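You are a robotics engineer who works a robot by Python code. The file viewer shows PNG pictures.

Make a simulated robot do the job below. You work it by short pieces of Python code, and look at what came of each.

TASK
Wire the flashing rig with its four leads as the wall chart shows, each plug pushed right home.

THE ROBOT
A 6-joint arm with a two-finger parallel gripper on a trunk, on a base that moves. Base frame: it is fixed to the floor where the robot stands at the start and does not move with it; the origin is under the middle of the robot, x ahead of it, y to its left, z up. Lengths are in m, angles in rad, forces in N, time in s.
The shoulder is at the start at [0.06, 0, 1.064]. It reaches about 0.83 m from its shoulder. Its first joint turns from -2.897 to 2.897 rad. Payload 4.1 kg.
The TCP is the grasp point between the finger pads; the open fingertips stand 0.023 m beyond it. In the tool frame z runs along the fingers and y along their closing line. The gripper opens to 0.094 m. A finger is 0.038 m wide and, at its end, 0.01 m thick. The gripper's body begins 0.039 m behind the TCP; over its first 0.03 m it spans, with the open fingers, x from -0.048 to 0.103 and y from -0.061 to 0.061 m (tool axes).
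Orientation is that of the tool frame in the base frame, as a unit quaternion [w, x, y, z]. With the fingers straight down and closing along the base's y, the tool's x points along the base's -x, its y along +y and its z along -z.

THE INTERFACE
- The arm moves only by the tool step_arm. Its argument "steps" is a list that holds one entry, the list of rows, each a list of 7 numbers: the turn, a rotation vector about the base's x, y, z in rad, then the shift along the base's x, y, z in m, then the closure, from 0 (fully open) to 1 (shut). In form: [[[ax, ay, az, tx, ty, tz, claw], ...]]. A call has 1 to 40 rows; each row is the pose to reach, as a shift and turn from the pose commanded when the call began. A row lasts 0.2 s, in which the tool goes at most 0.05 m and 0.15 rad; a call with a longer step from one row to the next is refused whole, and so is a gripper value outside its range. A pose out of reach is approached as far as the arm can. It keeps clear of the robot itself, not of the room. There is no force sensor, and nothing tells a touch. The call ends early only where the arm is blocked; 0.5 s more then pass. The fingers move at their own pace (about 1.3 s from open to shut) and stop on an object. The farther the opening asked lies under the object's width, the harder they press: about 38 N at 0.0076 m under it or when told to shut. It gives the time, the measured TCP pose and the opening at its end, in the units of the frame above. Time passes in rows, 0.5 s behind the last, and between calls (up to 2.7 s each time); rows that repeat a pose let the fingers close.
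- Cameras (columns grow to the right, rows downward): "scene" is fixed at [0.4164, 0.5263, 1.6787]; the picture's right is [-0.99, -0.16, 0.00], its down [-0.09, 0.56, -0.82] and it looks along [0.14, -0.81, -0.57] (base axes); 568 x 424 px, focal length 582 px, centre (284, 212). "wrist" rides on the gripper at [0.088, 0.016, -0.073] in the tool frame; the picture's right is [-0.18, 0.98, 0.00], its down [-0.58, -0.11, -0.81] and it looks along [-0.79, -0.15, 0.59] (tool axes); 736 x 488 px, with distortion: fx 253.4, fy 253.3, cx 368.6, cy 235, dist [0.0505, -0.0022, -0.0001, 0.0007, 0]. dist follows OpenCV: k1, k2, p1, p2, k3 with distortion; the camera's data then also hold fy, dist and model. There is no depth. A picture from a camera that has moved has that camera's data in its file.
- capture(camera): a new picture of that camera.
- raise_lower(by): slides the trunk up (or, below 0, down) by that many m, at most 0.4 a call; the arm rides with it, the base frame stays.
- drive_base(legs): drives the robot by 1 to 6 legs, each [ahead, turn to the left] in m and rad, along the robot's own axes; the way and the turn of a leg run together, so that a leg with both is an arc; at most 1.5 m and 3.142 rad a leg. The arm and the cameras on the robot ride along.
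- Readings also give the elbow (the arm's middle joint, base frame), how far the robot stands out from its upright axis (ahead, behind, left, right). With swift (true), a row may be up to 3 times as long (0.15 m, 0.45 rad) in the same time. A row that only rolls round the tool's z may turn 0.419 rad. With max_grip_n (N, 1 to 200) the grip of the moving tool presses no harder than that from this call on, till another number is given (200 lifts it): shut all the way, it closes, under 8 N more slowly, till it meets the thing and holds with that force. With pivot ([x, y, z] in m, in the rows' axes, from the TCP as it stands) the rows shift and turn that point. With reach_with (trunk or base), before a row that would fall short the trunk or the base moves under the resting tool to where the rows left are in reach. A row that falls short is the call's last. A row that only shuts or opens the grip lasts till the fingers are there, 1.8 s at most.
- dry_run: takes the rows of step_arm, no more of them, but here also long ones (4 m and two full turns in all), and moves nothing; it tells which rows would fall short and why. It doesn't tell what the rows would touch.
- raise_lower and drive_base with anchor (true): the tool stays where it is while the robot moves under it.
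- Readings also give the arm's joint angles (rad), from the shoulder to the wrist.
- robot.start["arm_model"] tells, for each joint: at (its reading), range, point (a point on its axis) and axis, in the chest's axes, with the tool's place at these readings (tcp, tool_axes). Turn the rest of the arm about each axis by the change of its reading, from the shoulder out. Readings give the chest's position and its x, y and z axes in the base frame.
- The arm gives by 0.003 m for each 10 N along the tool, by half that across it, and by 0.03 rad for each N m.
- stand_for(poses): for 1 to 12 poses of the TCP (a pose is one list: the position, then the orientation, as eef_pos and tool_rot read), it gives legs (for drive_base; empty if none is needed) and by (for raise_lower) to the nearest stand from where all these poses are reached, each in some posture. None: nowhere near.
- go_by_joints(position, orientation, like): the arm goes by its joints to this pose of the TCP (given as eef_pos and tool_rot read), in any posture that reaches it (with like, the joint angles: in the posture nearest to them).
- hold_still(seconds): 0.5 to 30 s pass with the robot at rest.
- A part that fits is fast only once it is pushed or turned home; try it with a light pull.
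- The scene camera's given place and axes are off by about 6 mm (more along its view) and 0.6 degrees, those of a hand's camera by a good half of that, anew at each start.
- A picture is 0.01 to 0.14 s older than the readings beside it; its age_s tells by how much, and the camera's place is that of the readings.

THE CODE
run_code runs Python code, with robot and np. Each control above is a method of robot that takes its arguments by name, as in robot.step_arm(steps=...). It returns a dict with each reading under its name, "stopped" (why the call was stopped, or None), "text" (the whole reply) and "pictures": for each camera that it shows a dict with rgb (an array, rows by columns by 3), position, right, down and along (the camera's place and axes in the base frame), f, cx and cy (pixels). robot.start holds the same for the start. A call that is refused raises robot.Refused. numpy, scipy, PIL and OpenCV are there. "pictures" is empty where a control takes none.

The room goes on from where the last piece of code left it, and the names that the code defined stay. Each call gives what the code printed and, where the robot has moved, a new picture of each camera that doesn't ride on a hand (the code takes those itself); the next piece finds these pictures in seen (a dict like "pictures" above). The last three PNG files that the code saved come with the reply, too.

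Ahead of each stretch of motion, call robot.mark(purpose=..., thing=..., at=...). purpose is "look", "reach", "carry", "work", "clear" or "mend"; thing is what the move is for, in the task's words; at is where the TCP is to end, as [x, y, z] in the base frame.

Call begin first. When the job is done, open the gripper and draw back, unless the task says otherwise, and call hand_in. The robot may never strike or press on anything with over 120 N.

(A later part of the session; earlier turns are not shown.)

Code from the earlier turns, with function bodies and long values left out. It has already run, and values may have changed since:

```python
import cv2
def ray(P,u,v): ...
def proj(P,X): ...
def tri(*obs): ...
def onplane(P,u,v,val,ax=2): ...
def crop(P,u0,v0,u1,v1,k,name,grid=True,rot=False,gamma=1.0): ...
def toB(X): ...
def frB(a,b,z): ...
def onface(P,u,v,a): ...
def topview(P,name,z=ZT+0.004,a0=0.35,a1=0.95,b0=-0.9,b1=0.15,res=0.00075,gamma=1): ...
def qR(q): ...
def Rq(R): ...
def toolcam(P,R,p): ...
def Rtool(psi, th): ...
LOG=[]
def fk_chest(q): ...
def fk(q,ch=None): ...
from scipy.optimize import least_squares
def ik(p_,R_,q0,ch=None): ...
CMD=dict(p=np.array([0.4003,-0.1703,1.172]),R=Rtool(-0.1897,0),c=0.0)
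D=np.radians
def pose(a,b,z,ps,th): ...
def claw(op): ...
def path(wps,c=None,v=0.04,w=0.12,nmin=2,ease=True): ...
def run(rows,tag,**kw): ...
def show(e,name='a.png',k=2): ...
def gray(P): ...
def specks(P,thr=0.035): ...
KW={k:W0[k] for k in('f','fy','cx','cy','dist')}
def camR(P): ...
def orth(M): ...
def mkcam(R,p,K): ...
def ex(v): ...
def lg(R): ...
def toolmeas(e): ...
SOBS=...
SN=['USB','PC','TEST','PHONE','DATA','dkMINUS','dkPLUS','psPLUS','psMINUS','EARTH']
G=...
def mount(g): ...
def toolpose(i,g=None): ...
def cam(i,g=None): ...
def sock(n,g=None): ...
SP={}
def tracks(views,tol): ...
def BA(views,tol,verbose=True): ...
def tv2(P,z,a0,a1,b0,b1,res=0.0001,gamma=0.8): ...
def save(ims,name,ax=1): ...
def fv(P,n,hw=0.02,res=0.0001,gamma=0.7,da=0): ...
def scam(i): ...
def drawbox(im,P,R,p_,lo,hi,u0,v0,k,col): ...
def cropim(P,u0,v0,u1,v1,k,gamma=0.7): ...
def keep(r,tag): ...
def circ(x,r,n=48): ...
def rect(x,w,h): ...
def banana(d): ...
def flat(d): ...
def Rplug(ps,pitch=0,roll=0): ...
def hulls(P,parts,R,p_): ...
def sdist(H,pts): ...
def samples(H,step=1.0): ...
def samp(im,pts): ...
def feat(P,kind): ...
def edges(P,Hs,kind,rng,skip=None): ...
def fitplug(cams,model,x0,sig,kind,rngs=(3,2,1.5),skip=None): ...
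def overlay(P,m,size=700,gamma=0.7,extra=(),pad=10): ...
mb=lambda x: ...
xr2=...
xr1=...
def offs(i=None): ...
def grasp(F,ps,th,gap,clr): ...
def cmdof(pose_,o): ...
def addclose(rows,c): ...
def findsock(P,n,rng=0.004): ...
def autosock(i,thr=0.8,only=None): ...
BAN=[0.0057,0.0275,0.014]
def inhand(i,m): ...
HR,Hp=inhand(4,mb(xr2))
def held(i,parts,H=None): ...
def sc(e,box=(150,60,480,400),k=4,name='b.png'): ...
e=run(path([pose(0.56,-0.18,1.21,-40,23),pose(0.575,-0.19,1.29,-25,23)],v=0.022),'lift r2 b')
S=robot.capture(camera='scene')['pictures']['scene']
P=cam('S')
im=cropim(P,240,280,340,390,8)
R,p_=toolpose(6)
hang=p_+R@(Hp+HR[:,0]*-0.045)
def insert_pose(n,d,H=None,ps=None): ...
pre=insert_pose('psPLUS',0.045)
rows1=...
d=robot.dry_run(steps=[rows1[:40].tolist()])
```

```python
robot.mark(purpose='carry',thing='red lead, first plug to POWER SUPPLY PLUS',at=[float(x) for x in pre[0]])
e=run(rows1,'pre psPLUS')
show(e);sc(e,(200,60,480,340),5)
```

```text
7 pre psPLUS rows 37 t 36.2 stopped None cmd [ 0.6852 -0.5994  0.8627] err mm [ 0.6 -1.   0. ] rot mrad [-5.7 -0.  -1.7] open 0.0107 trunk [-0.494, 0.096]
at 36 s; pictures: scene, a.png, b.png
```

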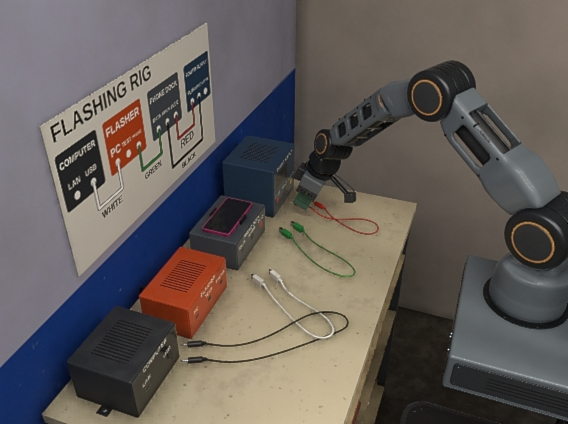

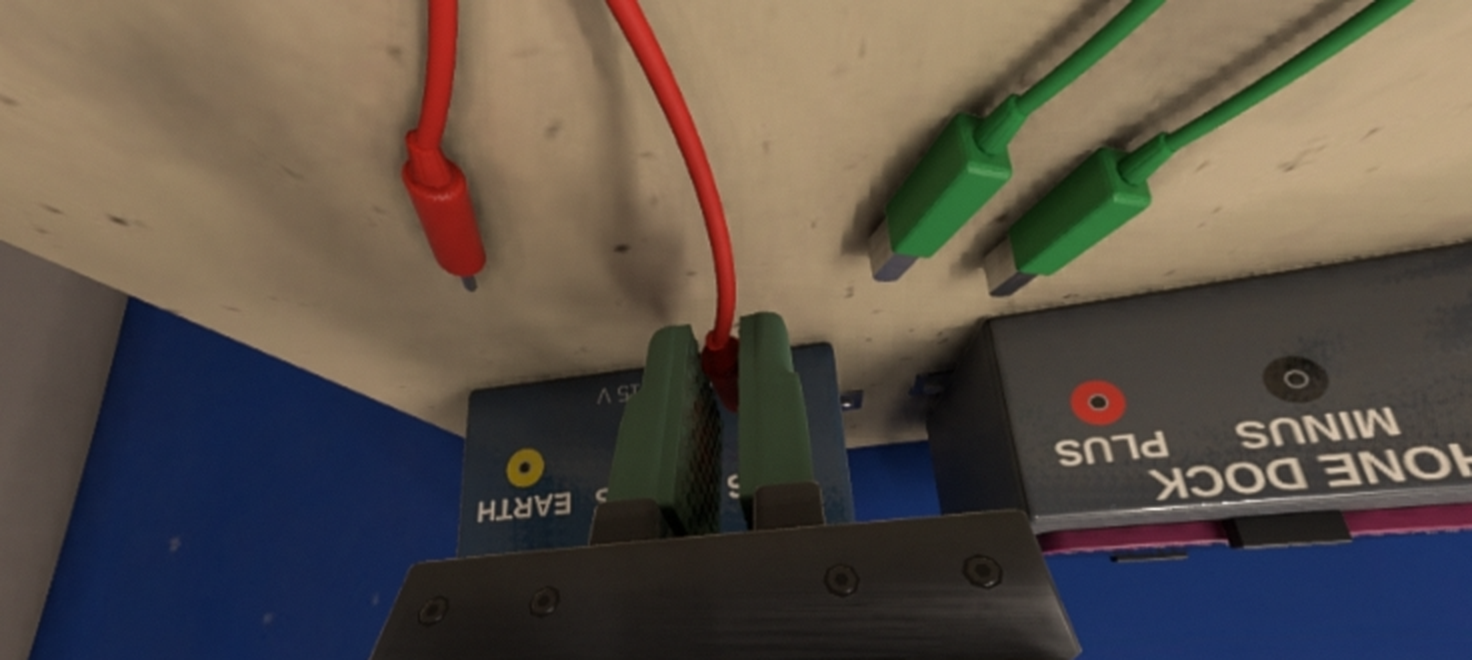

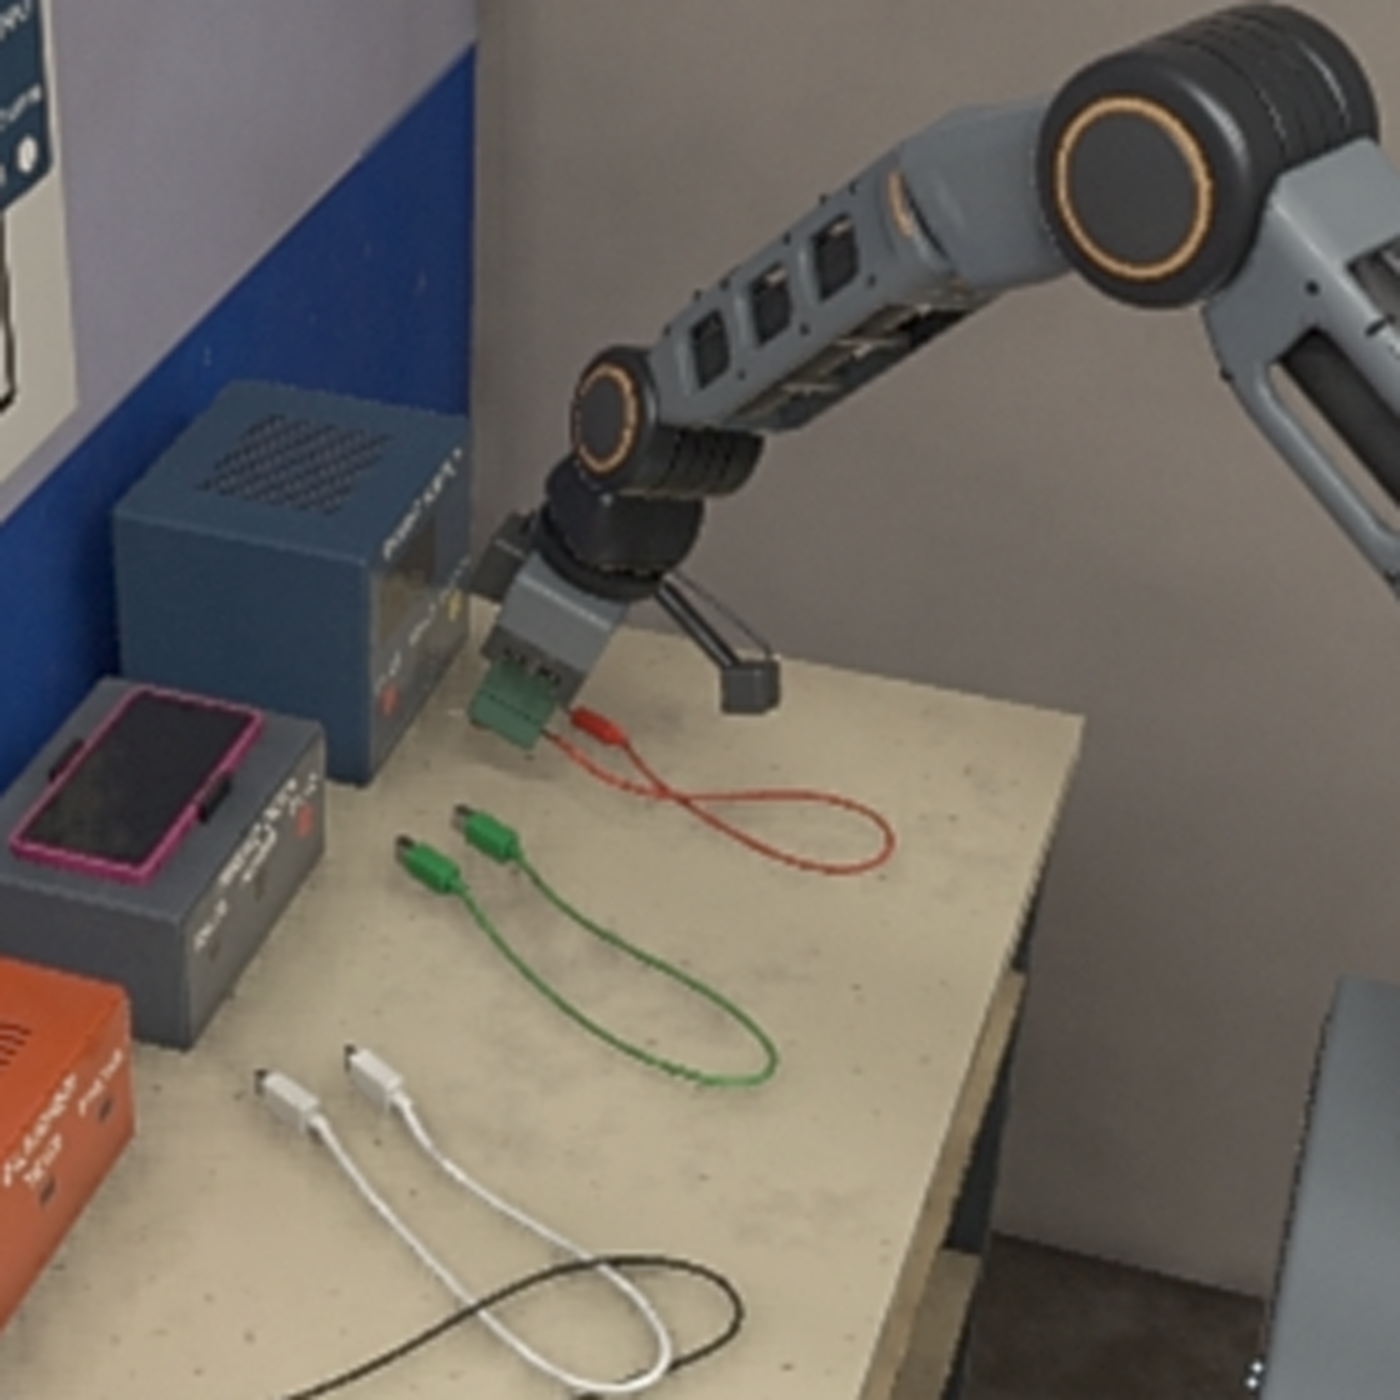

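```python
autosock(7,only=['EARTH','dkPLUS','dkMINUS']);autosock(5,only=['DATA','dkPLUS','dkMINUS'],thr=0.7)
V=[0,1,2,3,4,5,7,'S'];BA(V,0.003,False);BA(V,0.0015)
HR,Hp=inhand(4,mb(xr2));print(Hp)
def report(i,n,Lp,H=None):
    _,R,p_=held(i,None,H);tip=p_+R[:,0]*Lp;rv=np.degrees(lg(Rplug(-np.degrees(G['dy'])).T@R))
    R_,q_=toolpose(i);c=LOG[i]['cmd']
    print('view',i,'shoulder-sock mm',np.round(1000*toB(p_-sock(n)),2),'tip-sock',np.round(1000*toB(tip-sock(n)),2),'roll,pitch(down+),yaw',np.round(rv,2),'| tool-cmd',np.round(1000*toB(q_-c['p']),2),np.round(1000*toB(lg(R_@c['R'].T)),1))
report(7,'psPLUS',0.014)
save([overlay(cam(5),held(5,banana(BAN)),700),overlay(cam(7),held(7,banana(BAN)),700,gamma=0.5)],'a.png')
```

```text
7 EARTH score 0.98 db 2.96 dz 0.75 mm
   7 dkPLUS score 0.98 db 0.41 dz 0.79 mm
   7 dkMINUS score 0.83 db 0.15 dz 0.70 mm
   5 DATA score 0.97 db 0.19 dz -0.20 mm
   5 dkPLUS score 0.86 db -0.90 dz -0.77 mm
   5 dkMINUS score 0.96 db -0.02 dz -0.56 mm
(0, 'sp') (11, 0.07)
(0, 'so') [[0.1, -0.1], [0.1, -0.1], [-0.1, -0.0], [0.1, -0.0], [0.0, 0.1], [-0.2, 0.0], [0.1, 0.0]]
(1, 'sp') (44, 0.07)
(1, 'so') [[-0.0, 0.0], [0.1, 0.2], [0.1, 0.2], [0.0, 0.2], [0.0, 0.1], [0.3, 0.0], [0.2, 0.1]]
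(2, 'sp') (31, 0.05)
(2, 'so') [[-0.0, -0.0], [-0.1, -0.0], [0.0, 0.0], [0.1, -0.2], [0.0, 0.0]]
(3, 'sp') (24, 0.07)
(3, 'so') [[-0.0, 0.0], [-0.1, 0.1], [-0.0, -0.0]]
(4, 'sp') (4, 0.04)
(4, 'so') [[-0.0, -0.1], [-0.1, 0.0], [0.0, -0.1]]
(5, 'sp') (25, 0.09)
(5, 'so') [[-0.1, 0.0], [0.1, -0.1], [-0.0, 0.1]]
(7, 'sp') (7, 0.06)
(7, 'so') [[-0.0, 0.1], [0.0, -0.0], [-0.0, 0.1]]
('S', 'sp') (36, 0.09)
('S', 'so') [[0.2, 0.6], [0.4, 0.2], [0.3, 0.2], [0.3, 0.4], [0.4, -0.1], [0.5, 0.1], [0.4, 0.0], [0.2, 0.1]]
f [[0.2, -0.2], [0.1, 0.6], [-1.2, -0.6], [0.2, -0.0], [0.1, 0.1], [-0.0, 0.5], [0.5, -0.3], [0.5, -0.0], [-0.1, -0.1], [-0.4, -0.7], [-0.2, 0.5]]
m [ 2.7323 -3.6103 -4.0568  4.2959  4.0413 -5.033 ] sd [1.0211 1.177  0.9305 0.3455 0.1707 0.6464]
sc [ -1.8109  -0.4611  -5.5024  -3.4391 -10.7104 -10.4223]
zt,A,dy,zs [0.8006 0.7587 0.0065 0.8407] [0.0007 0.0005 0.0015 0.0007] h 0.04006060954769164
sb [-0.0326 -0.1475 -0.2026 -0.2573 -0.3723 -0.4272 -0.4823 -0.5973 -0.6476 -0.6974] [-0.1149 -0.055  -0.0547 -0.115  -0.0549 -0.0551 -0.115  -0.0503 -0.0498]
fg [ 0.0184  0.0222 -0.0285  0.001 ]
0 [-1.3  0.8  1.5  0.   0.1  0. ]
1 [-0.2 -0.4 -0.2 -0.  -0.1  0.1]
2 [-0.4 -0.3  0.5  0.2 -0.  -0.1]
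3 [-0.7  0.8 -0.9 -0.   0.3 -0.2]
4 [ 2.9  0.7 -0.4  0.3 -0.6  0.2]
5 [-0.2 -0.3  0.2  0.1  0.2  0. ]
7 [ 0.4 -0.3  0.3 -0.5  0.1 -0.1]
[-0.0161  0.0004  0.0313]
view 7 shoulder-sock mm [-44.93  -1.49  -0.94] tip-sock [-30.93  -1.61  -0.95] roll,pitch(down+),yaw [-0.28  0.05 -0.13] | tool-cmd [ 0.24  0.32 -0.  ] [-4.9  1.2 -2. ]
at 36 s; pictures: a.png
```

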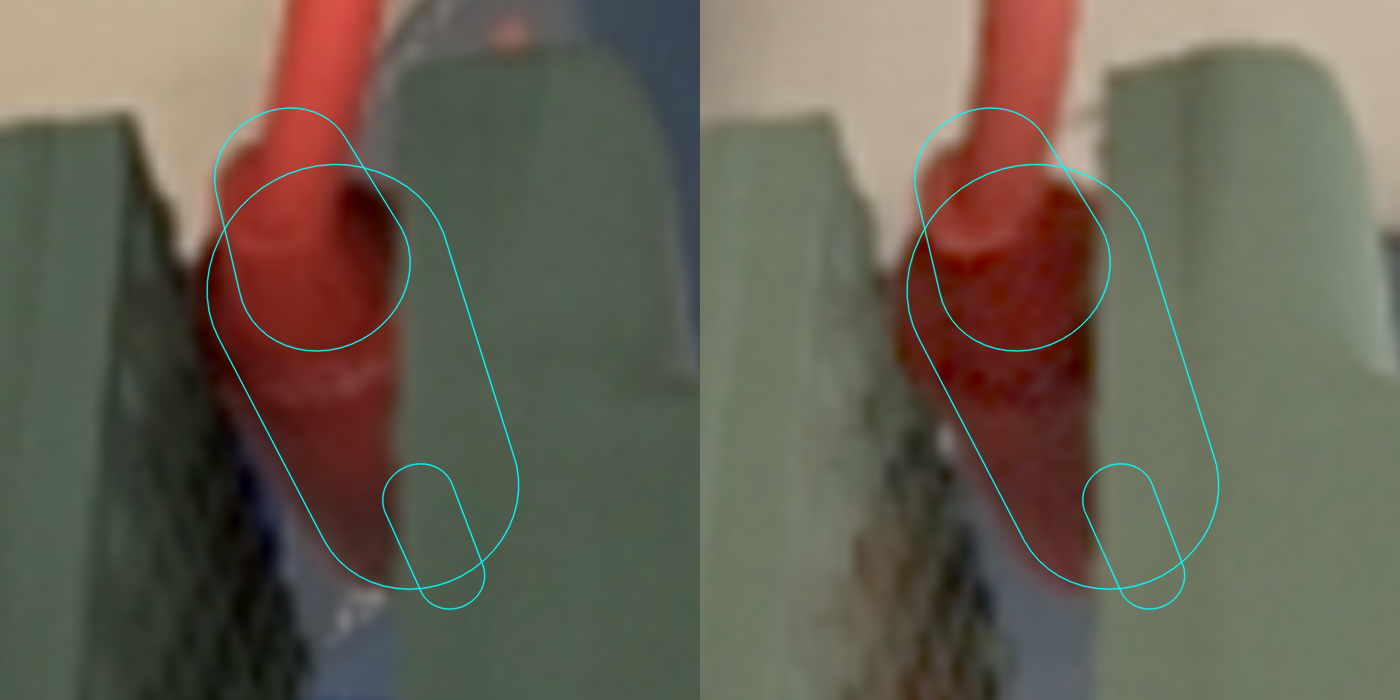

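```python
ZT=G['zt']
xr2=fitplug([cam(2),cam(3)],mb,xr2,[.003,.003,.001,5,2,.001,.003,.001],'red')
xr1=fitplug([cam(2),cam(3),cam(4)],mb,xr1,[.003,.003,.001,5,2,.001,.003,.001],'red')
HR,Hp=inhand(4,mb(xr2));print(Hp,np.degrees(lg(HR@ex([0,np.pi-0,0]).T)))
def tcam(i):
    MR,Mp=mount(G);return dict(mkcam(MR,Mp,KW),rgb=LOG[i]['P']['rgb'])
def Hpose(th,x,y,z,ps=0,roll=0):
    # plug frame in the tool frame; th = lean; (x along plug, y, z up) from the TCP
    B=Rtool(0,D(th)).T;return B@ex([0,0,D(ps)])@ex([D(roll),0,0]),B@np.array([x,y,z])
B=Rtool(0,D(23));print(B@Hp,np.degrees(lg(B@HR)))
def fingerskip(i):
    # right finger's inner edge in the picture
    op=LOG[i]['r']['opening'];P=tcam(i);w,zt,zr,dl=G['fg']
    a=proj(P,[w,op/2+dl-0.001,zt]);b=proj(P,[w,op/2+dl-0.001,zr])
    return lambda pts:pts[:,0]>a[0]+(b[0]-a[0])*(pts[:,1]-a[1])/(b[1]-a[1])-2.0
mh=lambda x:(banana([x[5],x[6],0.014]),)+Hpose(x[0],x[1],x[2],x[3],x[4])
h0=B@Hp
for i in(4,5,7):
    xh=fitplug([tcam(i)],mh,[23,h0[0],0,h0[2],0,xr1[5],xr1[6]],[1.5,.0005,.0003,.001,1,.0001,.0002],'red',skip=fingerskip(i))
save([overlay(tcam(7),mh(xh),700,gamma=0.5),overlay(cam(4),mb(xr1),700)],'a.png')
```

```text
fit [  0.4738  -0.3806   0.0061 -92.3013   0.6026   0.0056   0.0274   0.014 ] n [46, 87] med px 0.09
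fit [  0.5125  -0.382    0.0066 -93.2817   0.5926   0.0057   0.0273   0.014 ] n [43, 95, 83] med px 0.1
[-0.0153  0.0005  0.0304] [ 0.315  22.2222  0.1452]
[ 0.026   0.0005 -0.022 ] [-0.278  -0.7777 -0.2038]
fit [25.3988  0.0262  0.0002 -0.0205  0.1731  0.0057  0.0273] n [33] med px 0.13
fit [22.6882  0.026  -0.0001 -0.0219 -1.575   0.0057  0.0273] n [35] med px 0.03
fit [22.5287  0.026  -0.     -0.0219  0.0655  0.0057  0.0273] n [35] med px 0.08
at 36 s; pictures: a.png
```

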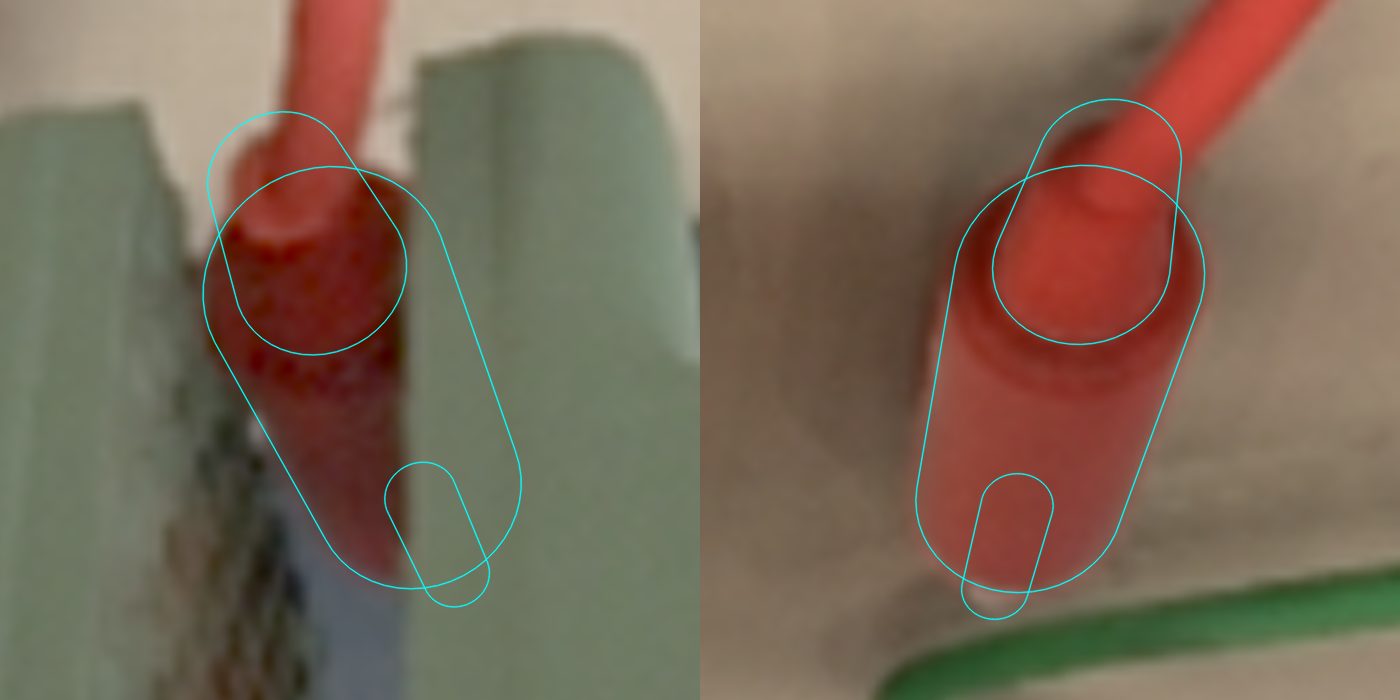

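```python
HR,Hp=Hpose(22.6,0.026,0,-0.0219)
tgt=cmdof(insert_pose('psPLUS',0.017),offs(7))
robot.mark(purpose='carry',thing='red lead, first plug to POWER SUPPLY PLUS',at=[float(x) for x in tgt[0]])
e=run(path([tgt],v=0.012),'near psPLUS')
def localize(i,only=None,thr=0.8):
    """pose of one new view against the fixed map"""
    for tol in(0.003,0.0015):
        P=cam(i);sp=SP.setdefault(i,specks(P));L3=np.c_[G['L'],np.full(len(G['L']),G['zt'])]
        X=[];U=[]
        for u,v,_ in sp:
            o,d=ray(P,u,v)
            if d[2]>-0.2: continue
            Y=o+d*(G['zt']-o[2])/d[2];dd=np.linalg.norm(L3-Y,axis=1);k=dd.argmin()
            if dd[k]<tol: X.append(L3[k]);U.append((u,v))
        ns=len(X);so={}
        for n in(only or SN):
            f=findsock(P,n)
            if f and f[1]>thr and f[4]>3: so[n]=tuple(f[0]);X.append(sock(n));U.append(f[0])
        SOBS[i]=so;w=np.r_[[0.35]*ns,[0.15]*len(so)][:,None]
        def f(x):
            g=dict(G,tv={i:x});out=[x/np.r_[[0.0015]*3,[0.0006]*3]]
            if len(X): out.append(((proj(cam(i,g),X).reshape(-1,2)-np.array(U))/w).ravel())
            return np.concatenate(out)
        s_=least_squares(f,G['tv'].get(i,np.zeros(6)),loss='soft_l1',f_scale=1.5,x_scale=0.001);G['tv'][i]=s_.x
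    print('loc',i,'specks',ns,list(so),'corr',np.round(1000*s_.x,1),'med px',round(float(np.median(np.abs(s_.fun[6:]*np.repeat(w,2)))),2) if len(X) else None)
localize(8,['EARTH','dkPLUS','dkMINUS']);report(8,'psPLUS',0.014)
show(e);sc(e,(240,140,360,240),12)
```

```text
8 near psPLUS rows 4 t 37.4 stopped None cmd [ 0.7139 -0.5973  0.8626] err mm [-0.   0.1  0.6] rot mrad [-0.7 -2.4  1.2] open 0.0107 trunk [-0.494, 0.096]
loc 8 specks 4 ['EARTH', 'dkPLUS'] corr [-0.4 -0.2  0.5 -0.   0.2 -0.3] med px 0.12
view 8 shoulder-sock mm [-16.75  -0.02  -0.03] tip-sock [-2.75 -0.07  0.01] roll,pitch(down+),yaw [ 0.22 -0.13  0.17] | tool-cmd [ 0.43  0.03 -0.09] [-1.1 -1.2  1. ]
at 37 s; pictures: scene, a.png, b.png
```

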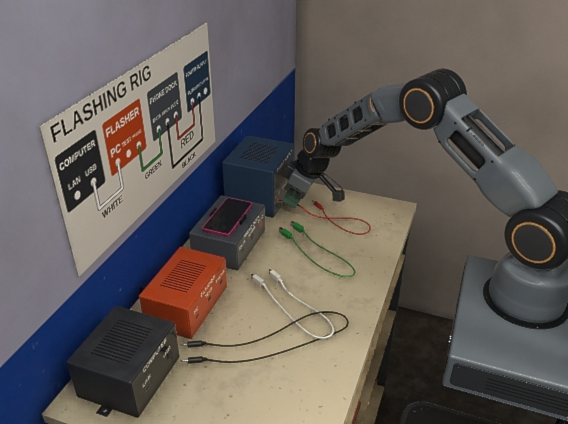

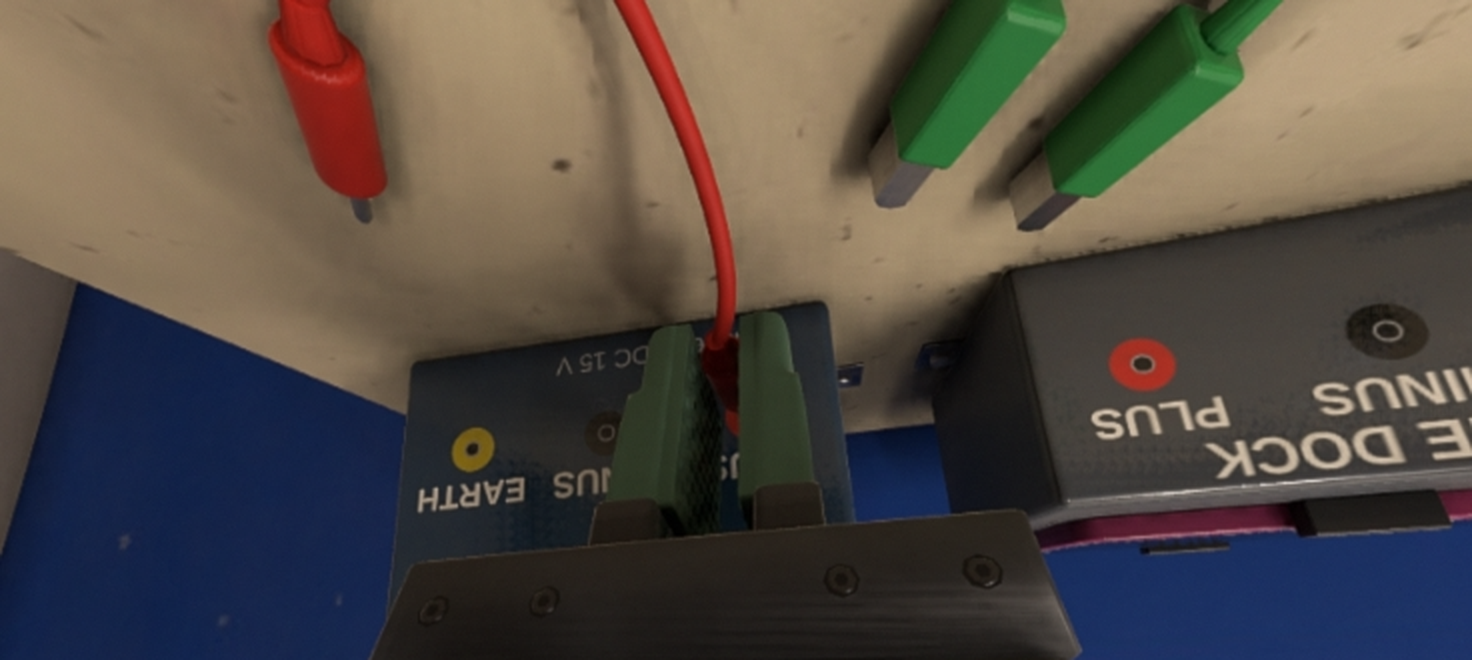

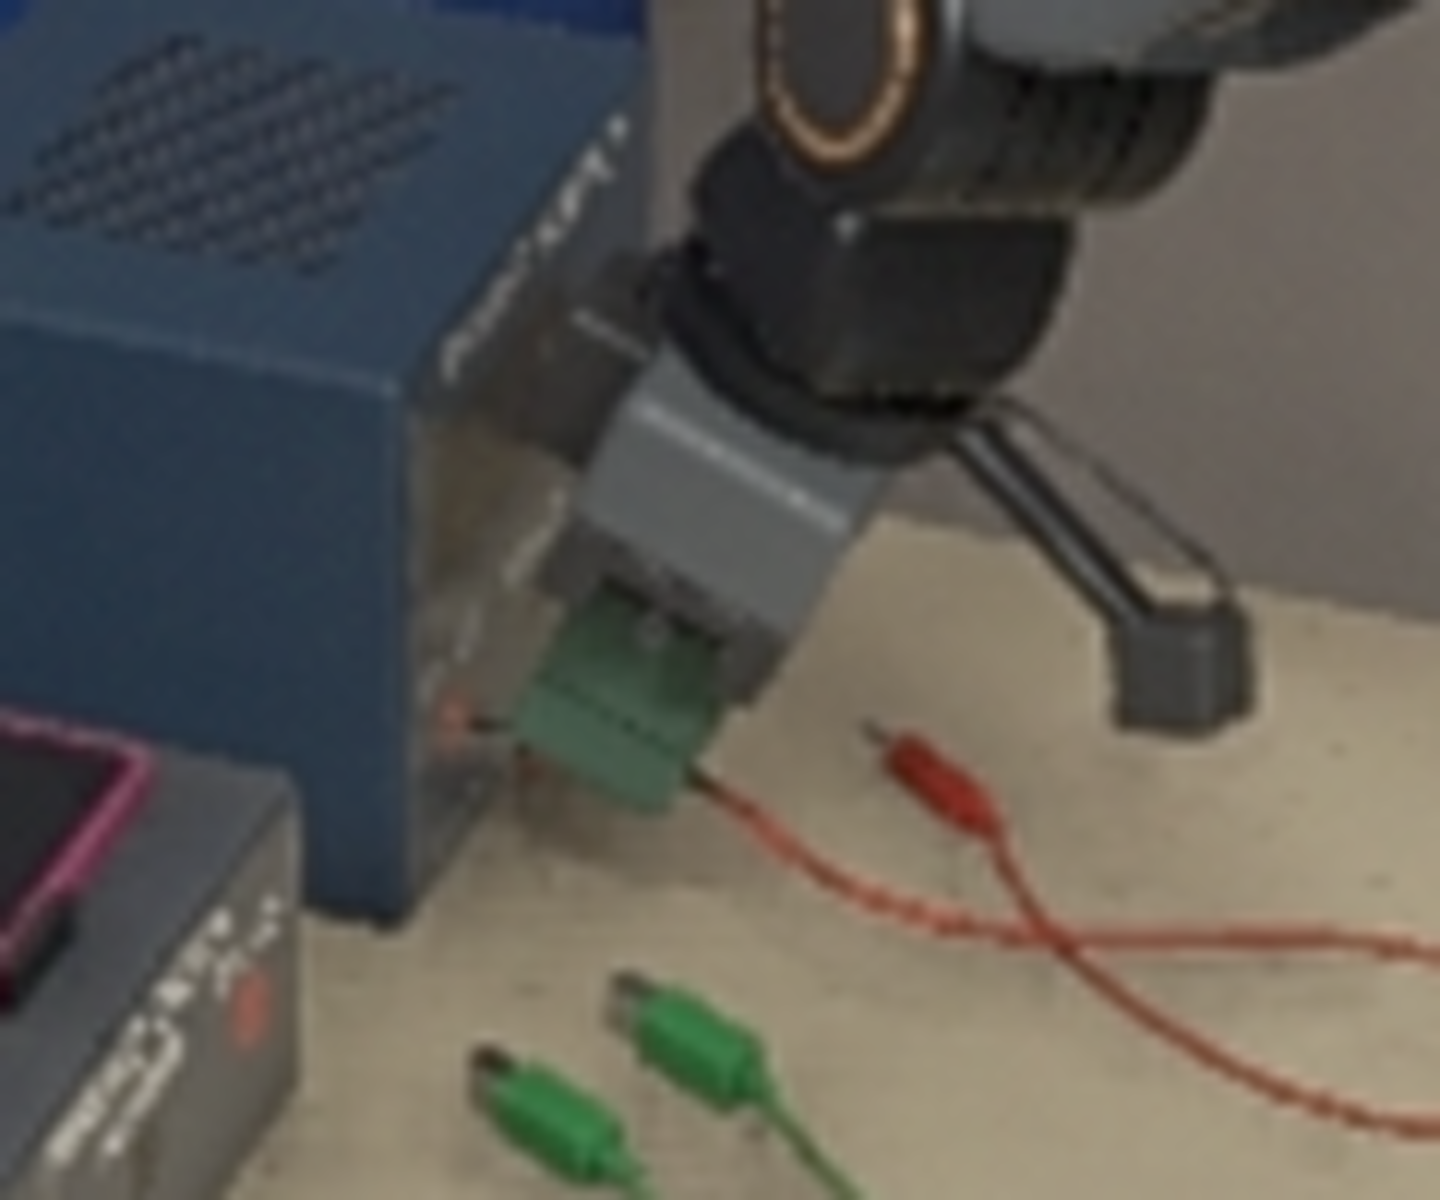

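```python
fS=Rplug(-np.degrees(G['dy']))[:,0]
def shift(v,**k): return path([(CMD['p']+np.array(v),CMD['R'])],**k)
robot.mark(purpose='work',thing='red lead, first plug into POWER SUPPLY PLUS',at=[float(x) for x in CMD['p']+fS*0.0175])
e=run(shift(fS*0.012,v=0.005),'push1')
localize(9,['EARTH','dkPLUS','dkMINUS']);report(9,'psPLUS',0.014)
sc(e,(240,140,360,240),12)
save([overlay(tcam(8),(banana(BAN),HR,Hp),700,gamma=0.5),overlay(tcam(9),(banana(BAN),HR,Hp),700,gamma=0.5)],'a.png')
```

```text
Traceback (most recent call last):
  File "code30", line 5, in <module>
    e=run(shift(fS*0.012,v=0.005),'push1')
          ~~~~~^^^^^^^^^^^^^^^^^^
TypeError: shift() got multiple values for argument 'v'
at 37 s; pictures: none, as the robot has not moved
```

```python
def shift(d,**k): return path([(CMD['p']+np.array(d),CMD['R'])],**k)
e=run(shift(fS*0.012,v=0.005),'push1')
localize(9,['EARTH','dkPLUS','dkMINUS']);report(9,'psPLUS',0.014)
sc(e,(240,140,360,240),12)
save([overlay(tcam(8),(banana(BAN),HR,Hp),700,gamma=0.5),overlay(tcam(9),(banana(BAN),HR,Hp),700,gamma=0.5)],'a.png')
```

```text
9 push1 rows 4 t 38.5 stopped None cmd [ 0.7259 -0.5974  0.8626] err mm [-1.5  0.9  0.8] rot mrad [-1.   1.5  1.1] open 0.0107 trunk [-0.494, 0.096]
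loc 9 specks 2 ['EARTH', 'dkPLUS'] corr [-0.8  0.4  0.8 -1.4 -0.   0.1] med px 0.04
view 9 shoulder-sock mm [-7.11  0.23  0.37] tip-sock [6.89 0.2  0.35] roll,pitch(down+),yaw [0.25 0.09 0.22] | tool-cmd [-1.83  0.33  0.41] [-0.5  2.7  1.8]
at 39 s; pictures: scene, b.png, a.png
```

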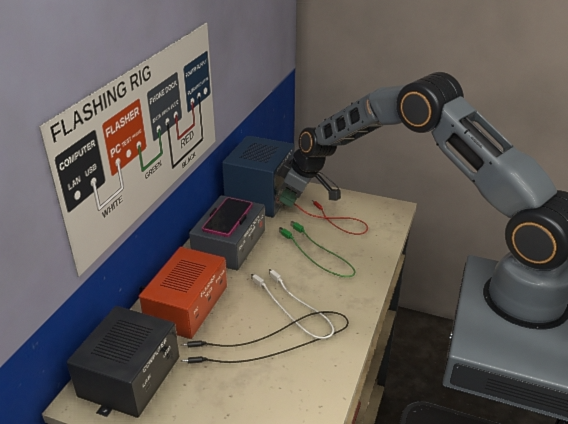

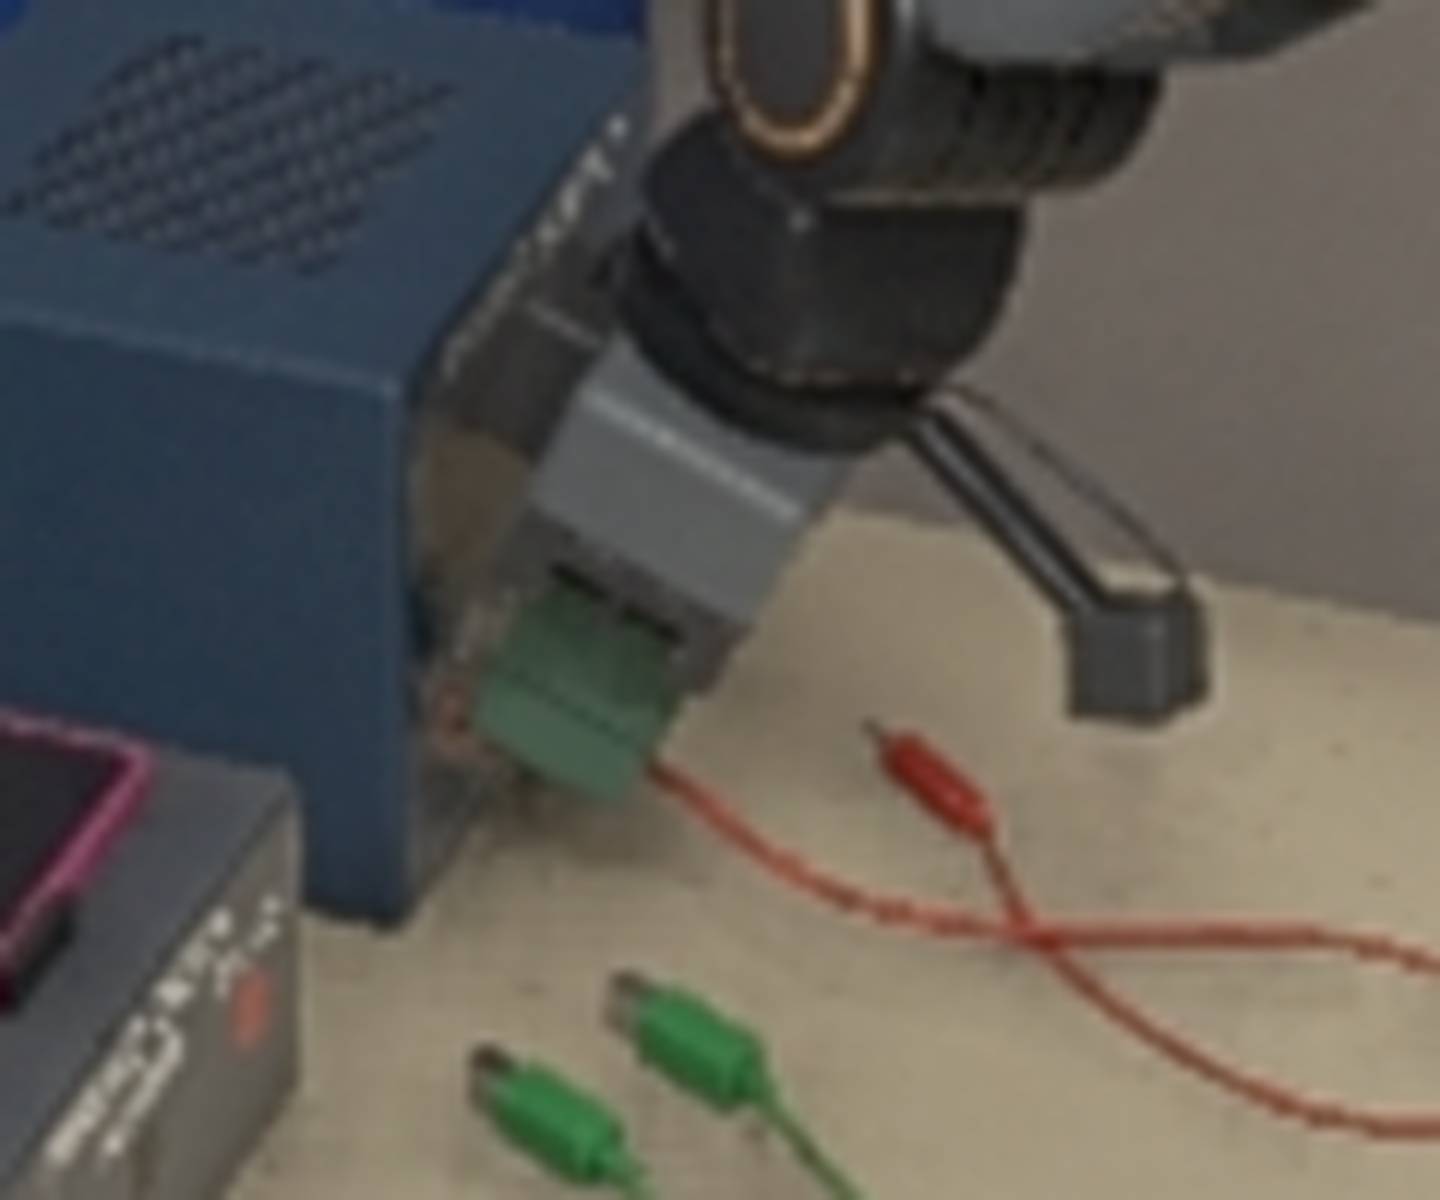

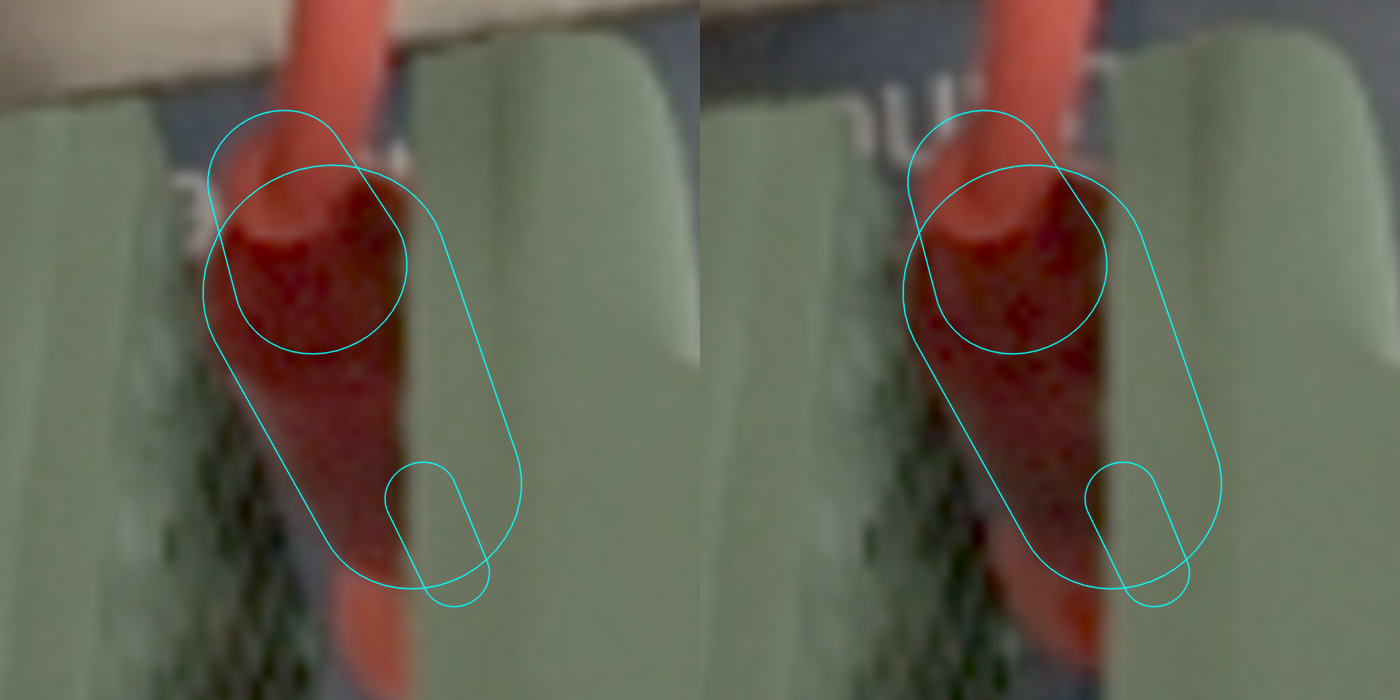

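```python
e=run(shift(fS*0.0085,v=0.004),'push2')
localize(10,['EARTH','dkPLUS','dkMINUS','psMINUS']);report(10,'psPLUS',0.014)
sc(e,(240,140,360,240),12)
save([overlay(tcam(9),(banana(BAN),HR,Hp),700,gamma=0.5),overlay(tcam(10),(banana(BAN),HR,Hp),700,gamma=0.5)],'a.png')
```

```text
10 push2 rows 4 t 39.5 stopped None cmd [ 0.7344 -0.5975  0.8626] err mm [-5.6 -0.6 -0.3] rot mrad [0.7 4.1 1.7] open 0.0107 trunk [-0.494, 0.096]
loc 10 specks 2 ['EARTH', 'dkPLUS'] corr [0.6 0.8 2.  0.6 0.4 0.8] med px 0.06
view 10 shoulder-sock mm [-0.91  0.03  0.19] tip-sock [13.09  0.02  0.11] roll,pitch(down+),yaw [0.38 0.3  0.31] | tool-cmd [-4.06  0.09  0.32] [1.8 6.3 3.5]
at 39 s; pictures: scene, b.png, a.png
```

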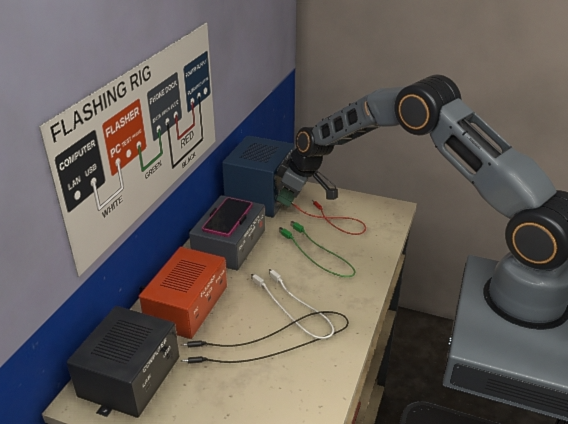

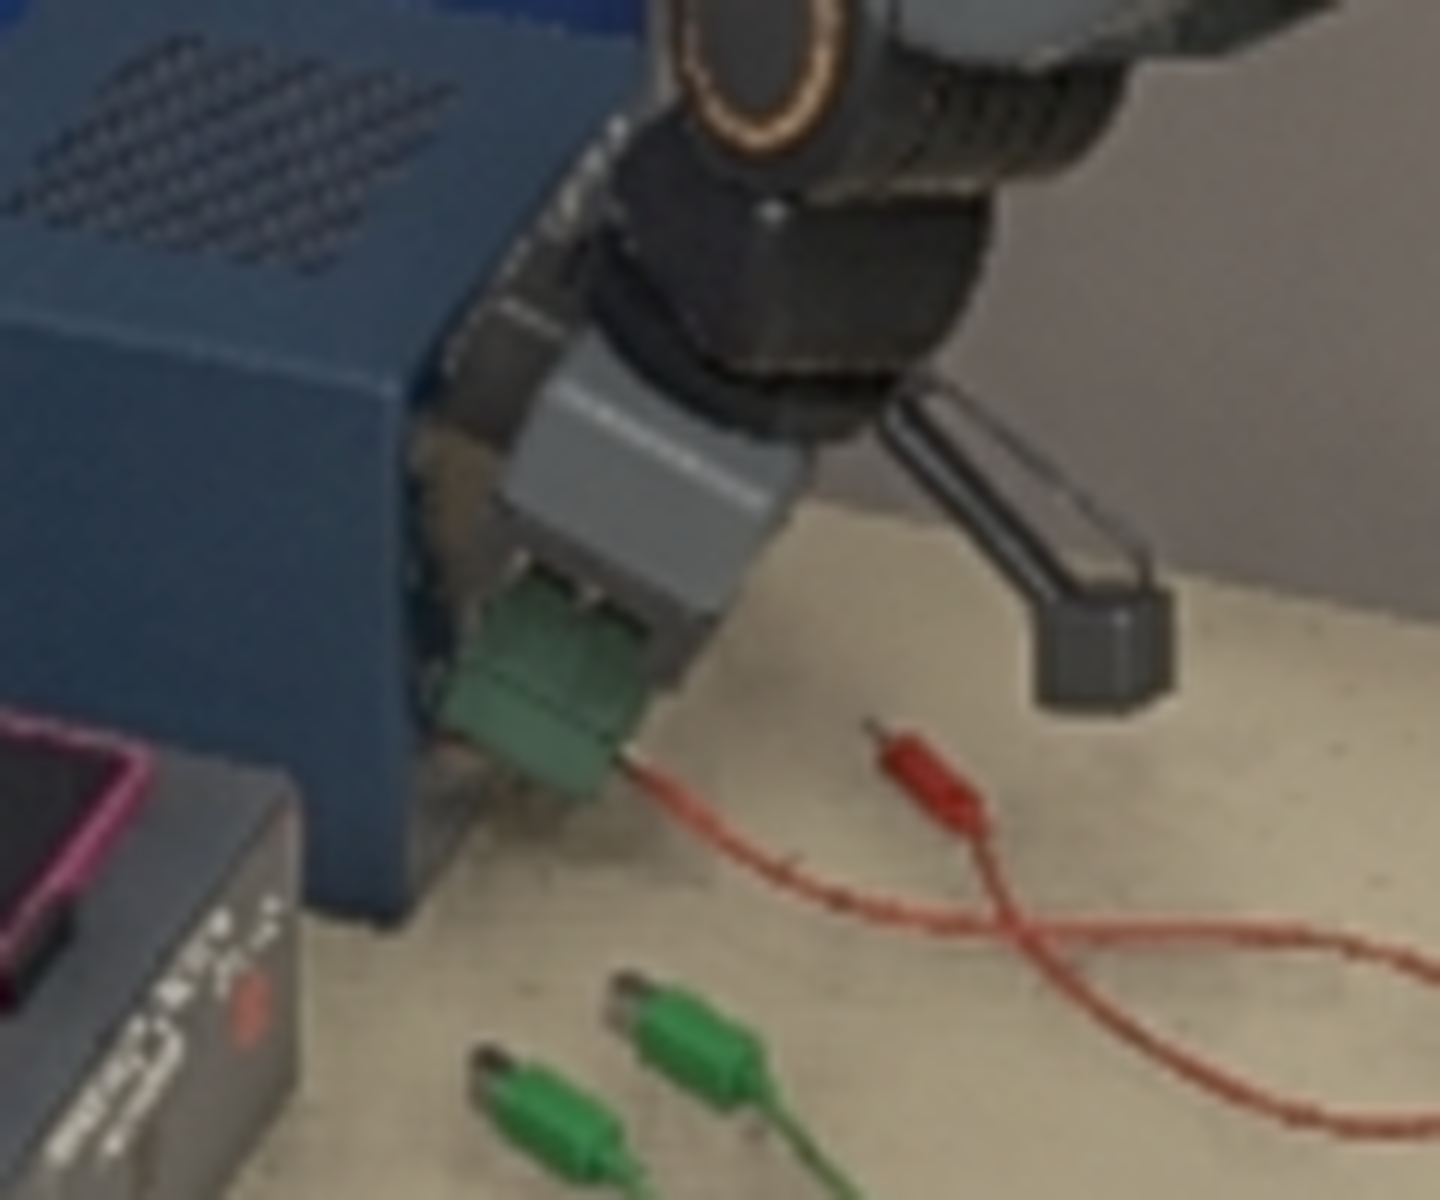

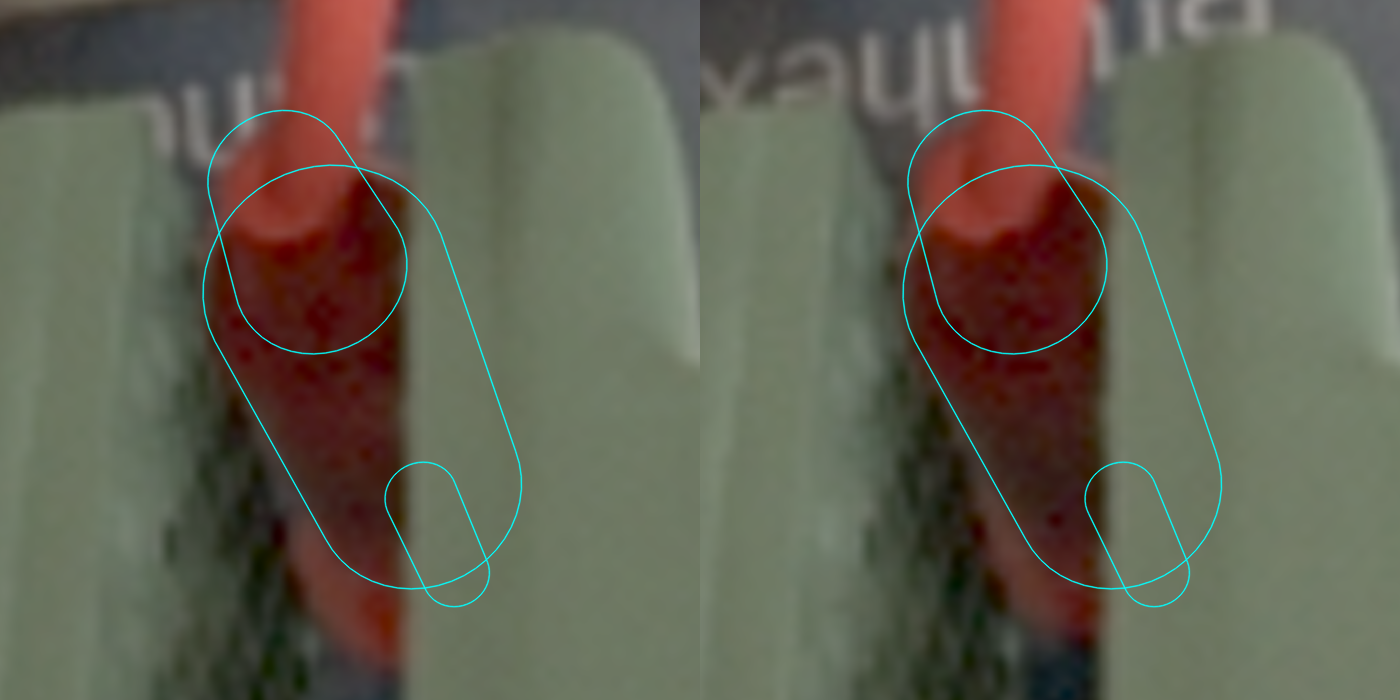

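```python
e=run(shift(fS*0.002,v=0.004,nmin=2),'push3')
localize(11,['EARTH','dkPLUS']);report(11,'psPLUS',0.014)
for i in(8,9,10,11): print(i,np.round(SOBS[i]['EARTH'],2),np.round(SOBS[i]['dkPLUS'],2),LOG[i]['r']['joint angles'])
save([overlay(tcam(10),(banana(BAN),HR,Hp),700,gamma=0.5),overlay(tcam(11),(banana(BAN),HR,Hp),700,gamma=0.5)],'a.png')
```

```text
11 push3 rows 2 t 39.9 stopped None cmd [ 0.7364 -0.5975  0.8626] err mm [-7.4 -0.5 -0.3] rot mrad [3.1 4.3 0.1] open 0.0107 trunk [-0.494, 0.096]
loc 11 specks 2 ['EARTH', 'dkPLUS'] corr [-0.7  0.5  2.1  0.7  0.2  0.7] med px 0.06
view 11 shoulder-sock mm [-0.63 -0.    0.14] tip-sock [13.37 -0.04  0.08] roll,pitch(down+),yaw [0.37 0.24 0.23] | tool-cmd [-5.8   0.11  0.25] [1.6 5.3 2. ]
8 [235.96 224.23] [570.73 181.64] [0.452, 0.92, 0.0, 1.384, 0.368, 0.506, -0.749]
9 [225.69 219.92] [580.58 173.44] [0.443, 0.948, 0.0, 1.33, 0.342, 0.534, -0.716]
10 [218.74 217.66] [588.55 167.81] [0.438, 0.969, 0.0, 1.29, 0.326, 0.555, -0.693]
11 [218.65 217.61] [589.2  167.49] [0.436, 0.97, 0.0, 1.286, 0.325, 0.553, -0.689]
at 40 s; pictures: scene, a.png
```

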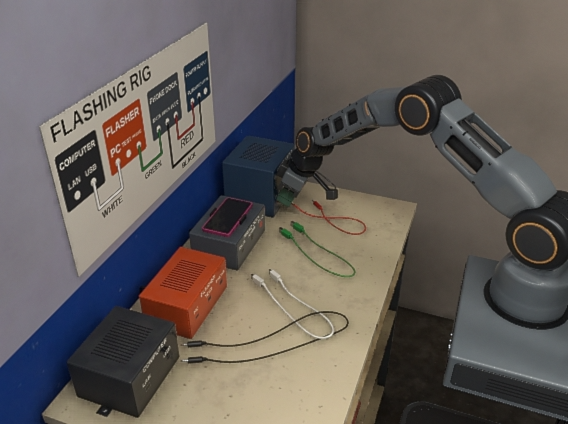

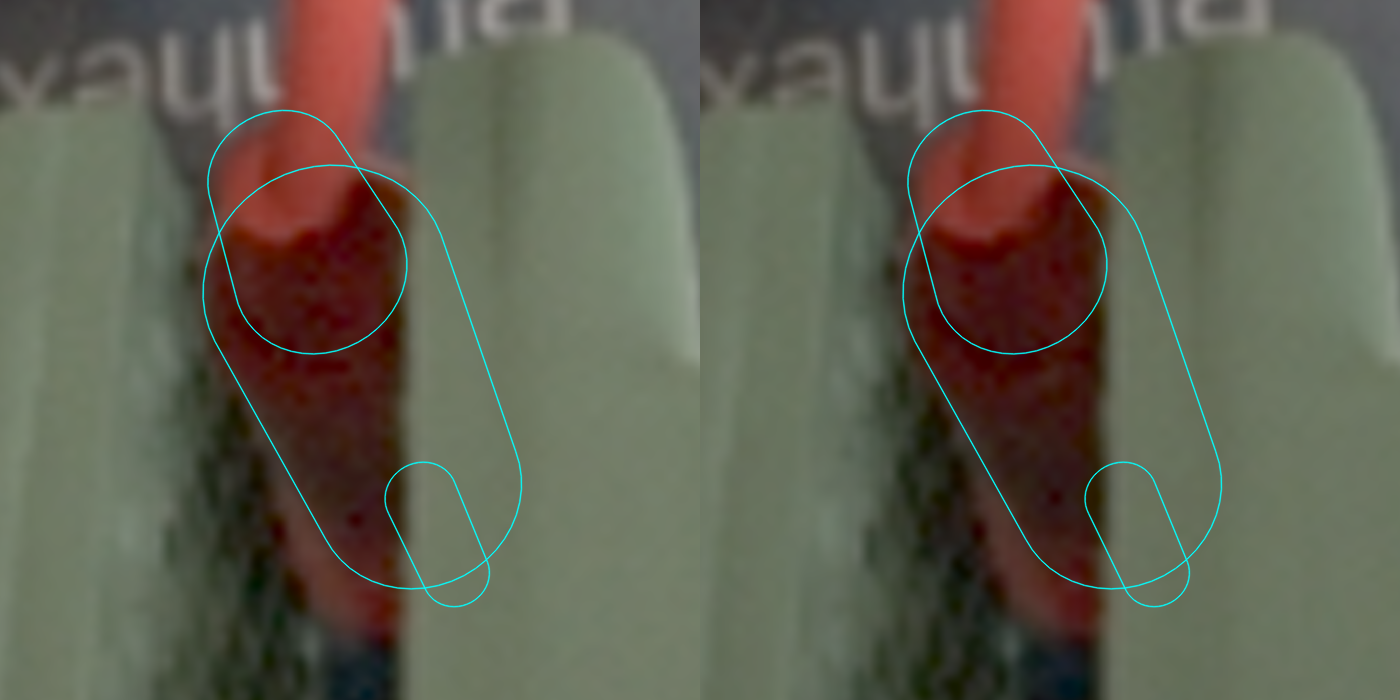

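```python
robot.mark(purpose='work',thing='red lead, first plug: light pull',at=[float(x) for x in CMD['p']-fS*0.0074])
e=run(shift(-fS*0.0074,v=0.004,nmin=2),'pull')
localize(12,['EARTH','dkPLUS']);report(12,'psPLUS',0.014)
print(np.round(SOBS[12]['EARTH'],2),np.round(SOBS[12]['dkPLUS'],2),LOG[12]['r']['joint angles'])
save([overlay(tcam(11),(banana(BAN),HR,Hp),700,gamma=0.5),overlay(tcam(12),(banana(BAN),HR,Hp),700,gamma=0.5)],'a.png')
```

```text
12 pull rows 3 t 40.6 stopped None cmd [ 0.729  -0.5974  0.8626] err mm [-0.2 -0.5 -0.5] rot mrad [-0.8 -0.4  1.1] open 0.0107 trunk [-0.494, 0.096]
loc 12 specks 1 ['EARTH', 'dkPLUS'] corr [-0.2  0.4  1.2  0.4  0.4  0.5] med px 0.05
view 12 shoulder-sock mm [-0.62  0.03  0.14] tip-sock [13.38 -0.01  0.15] roll,pitch(down+),yaw [ 0.2  -0.06  0.23] | tool-cmd [1.49 0.16 0.11] [-1.4  0.1  1.9]
[218.65 217.2 ] [589.32 168.11] [0.438, 0.962, 0.0, 1.302, 0.332, 0.543, -0.7]
at 41 s; pictures: scene, a.png
```

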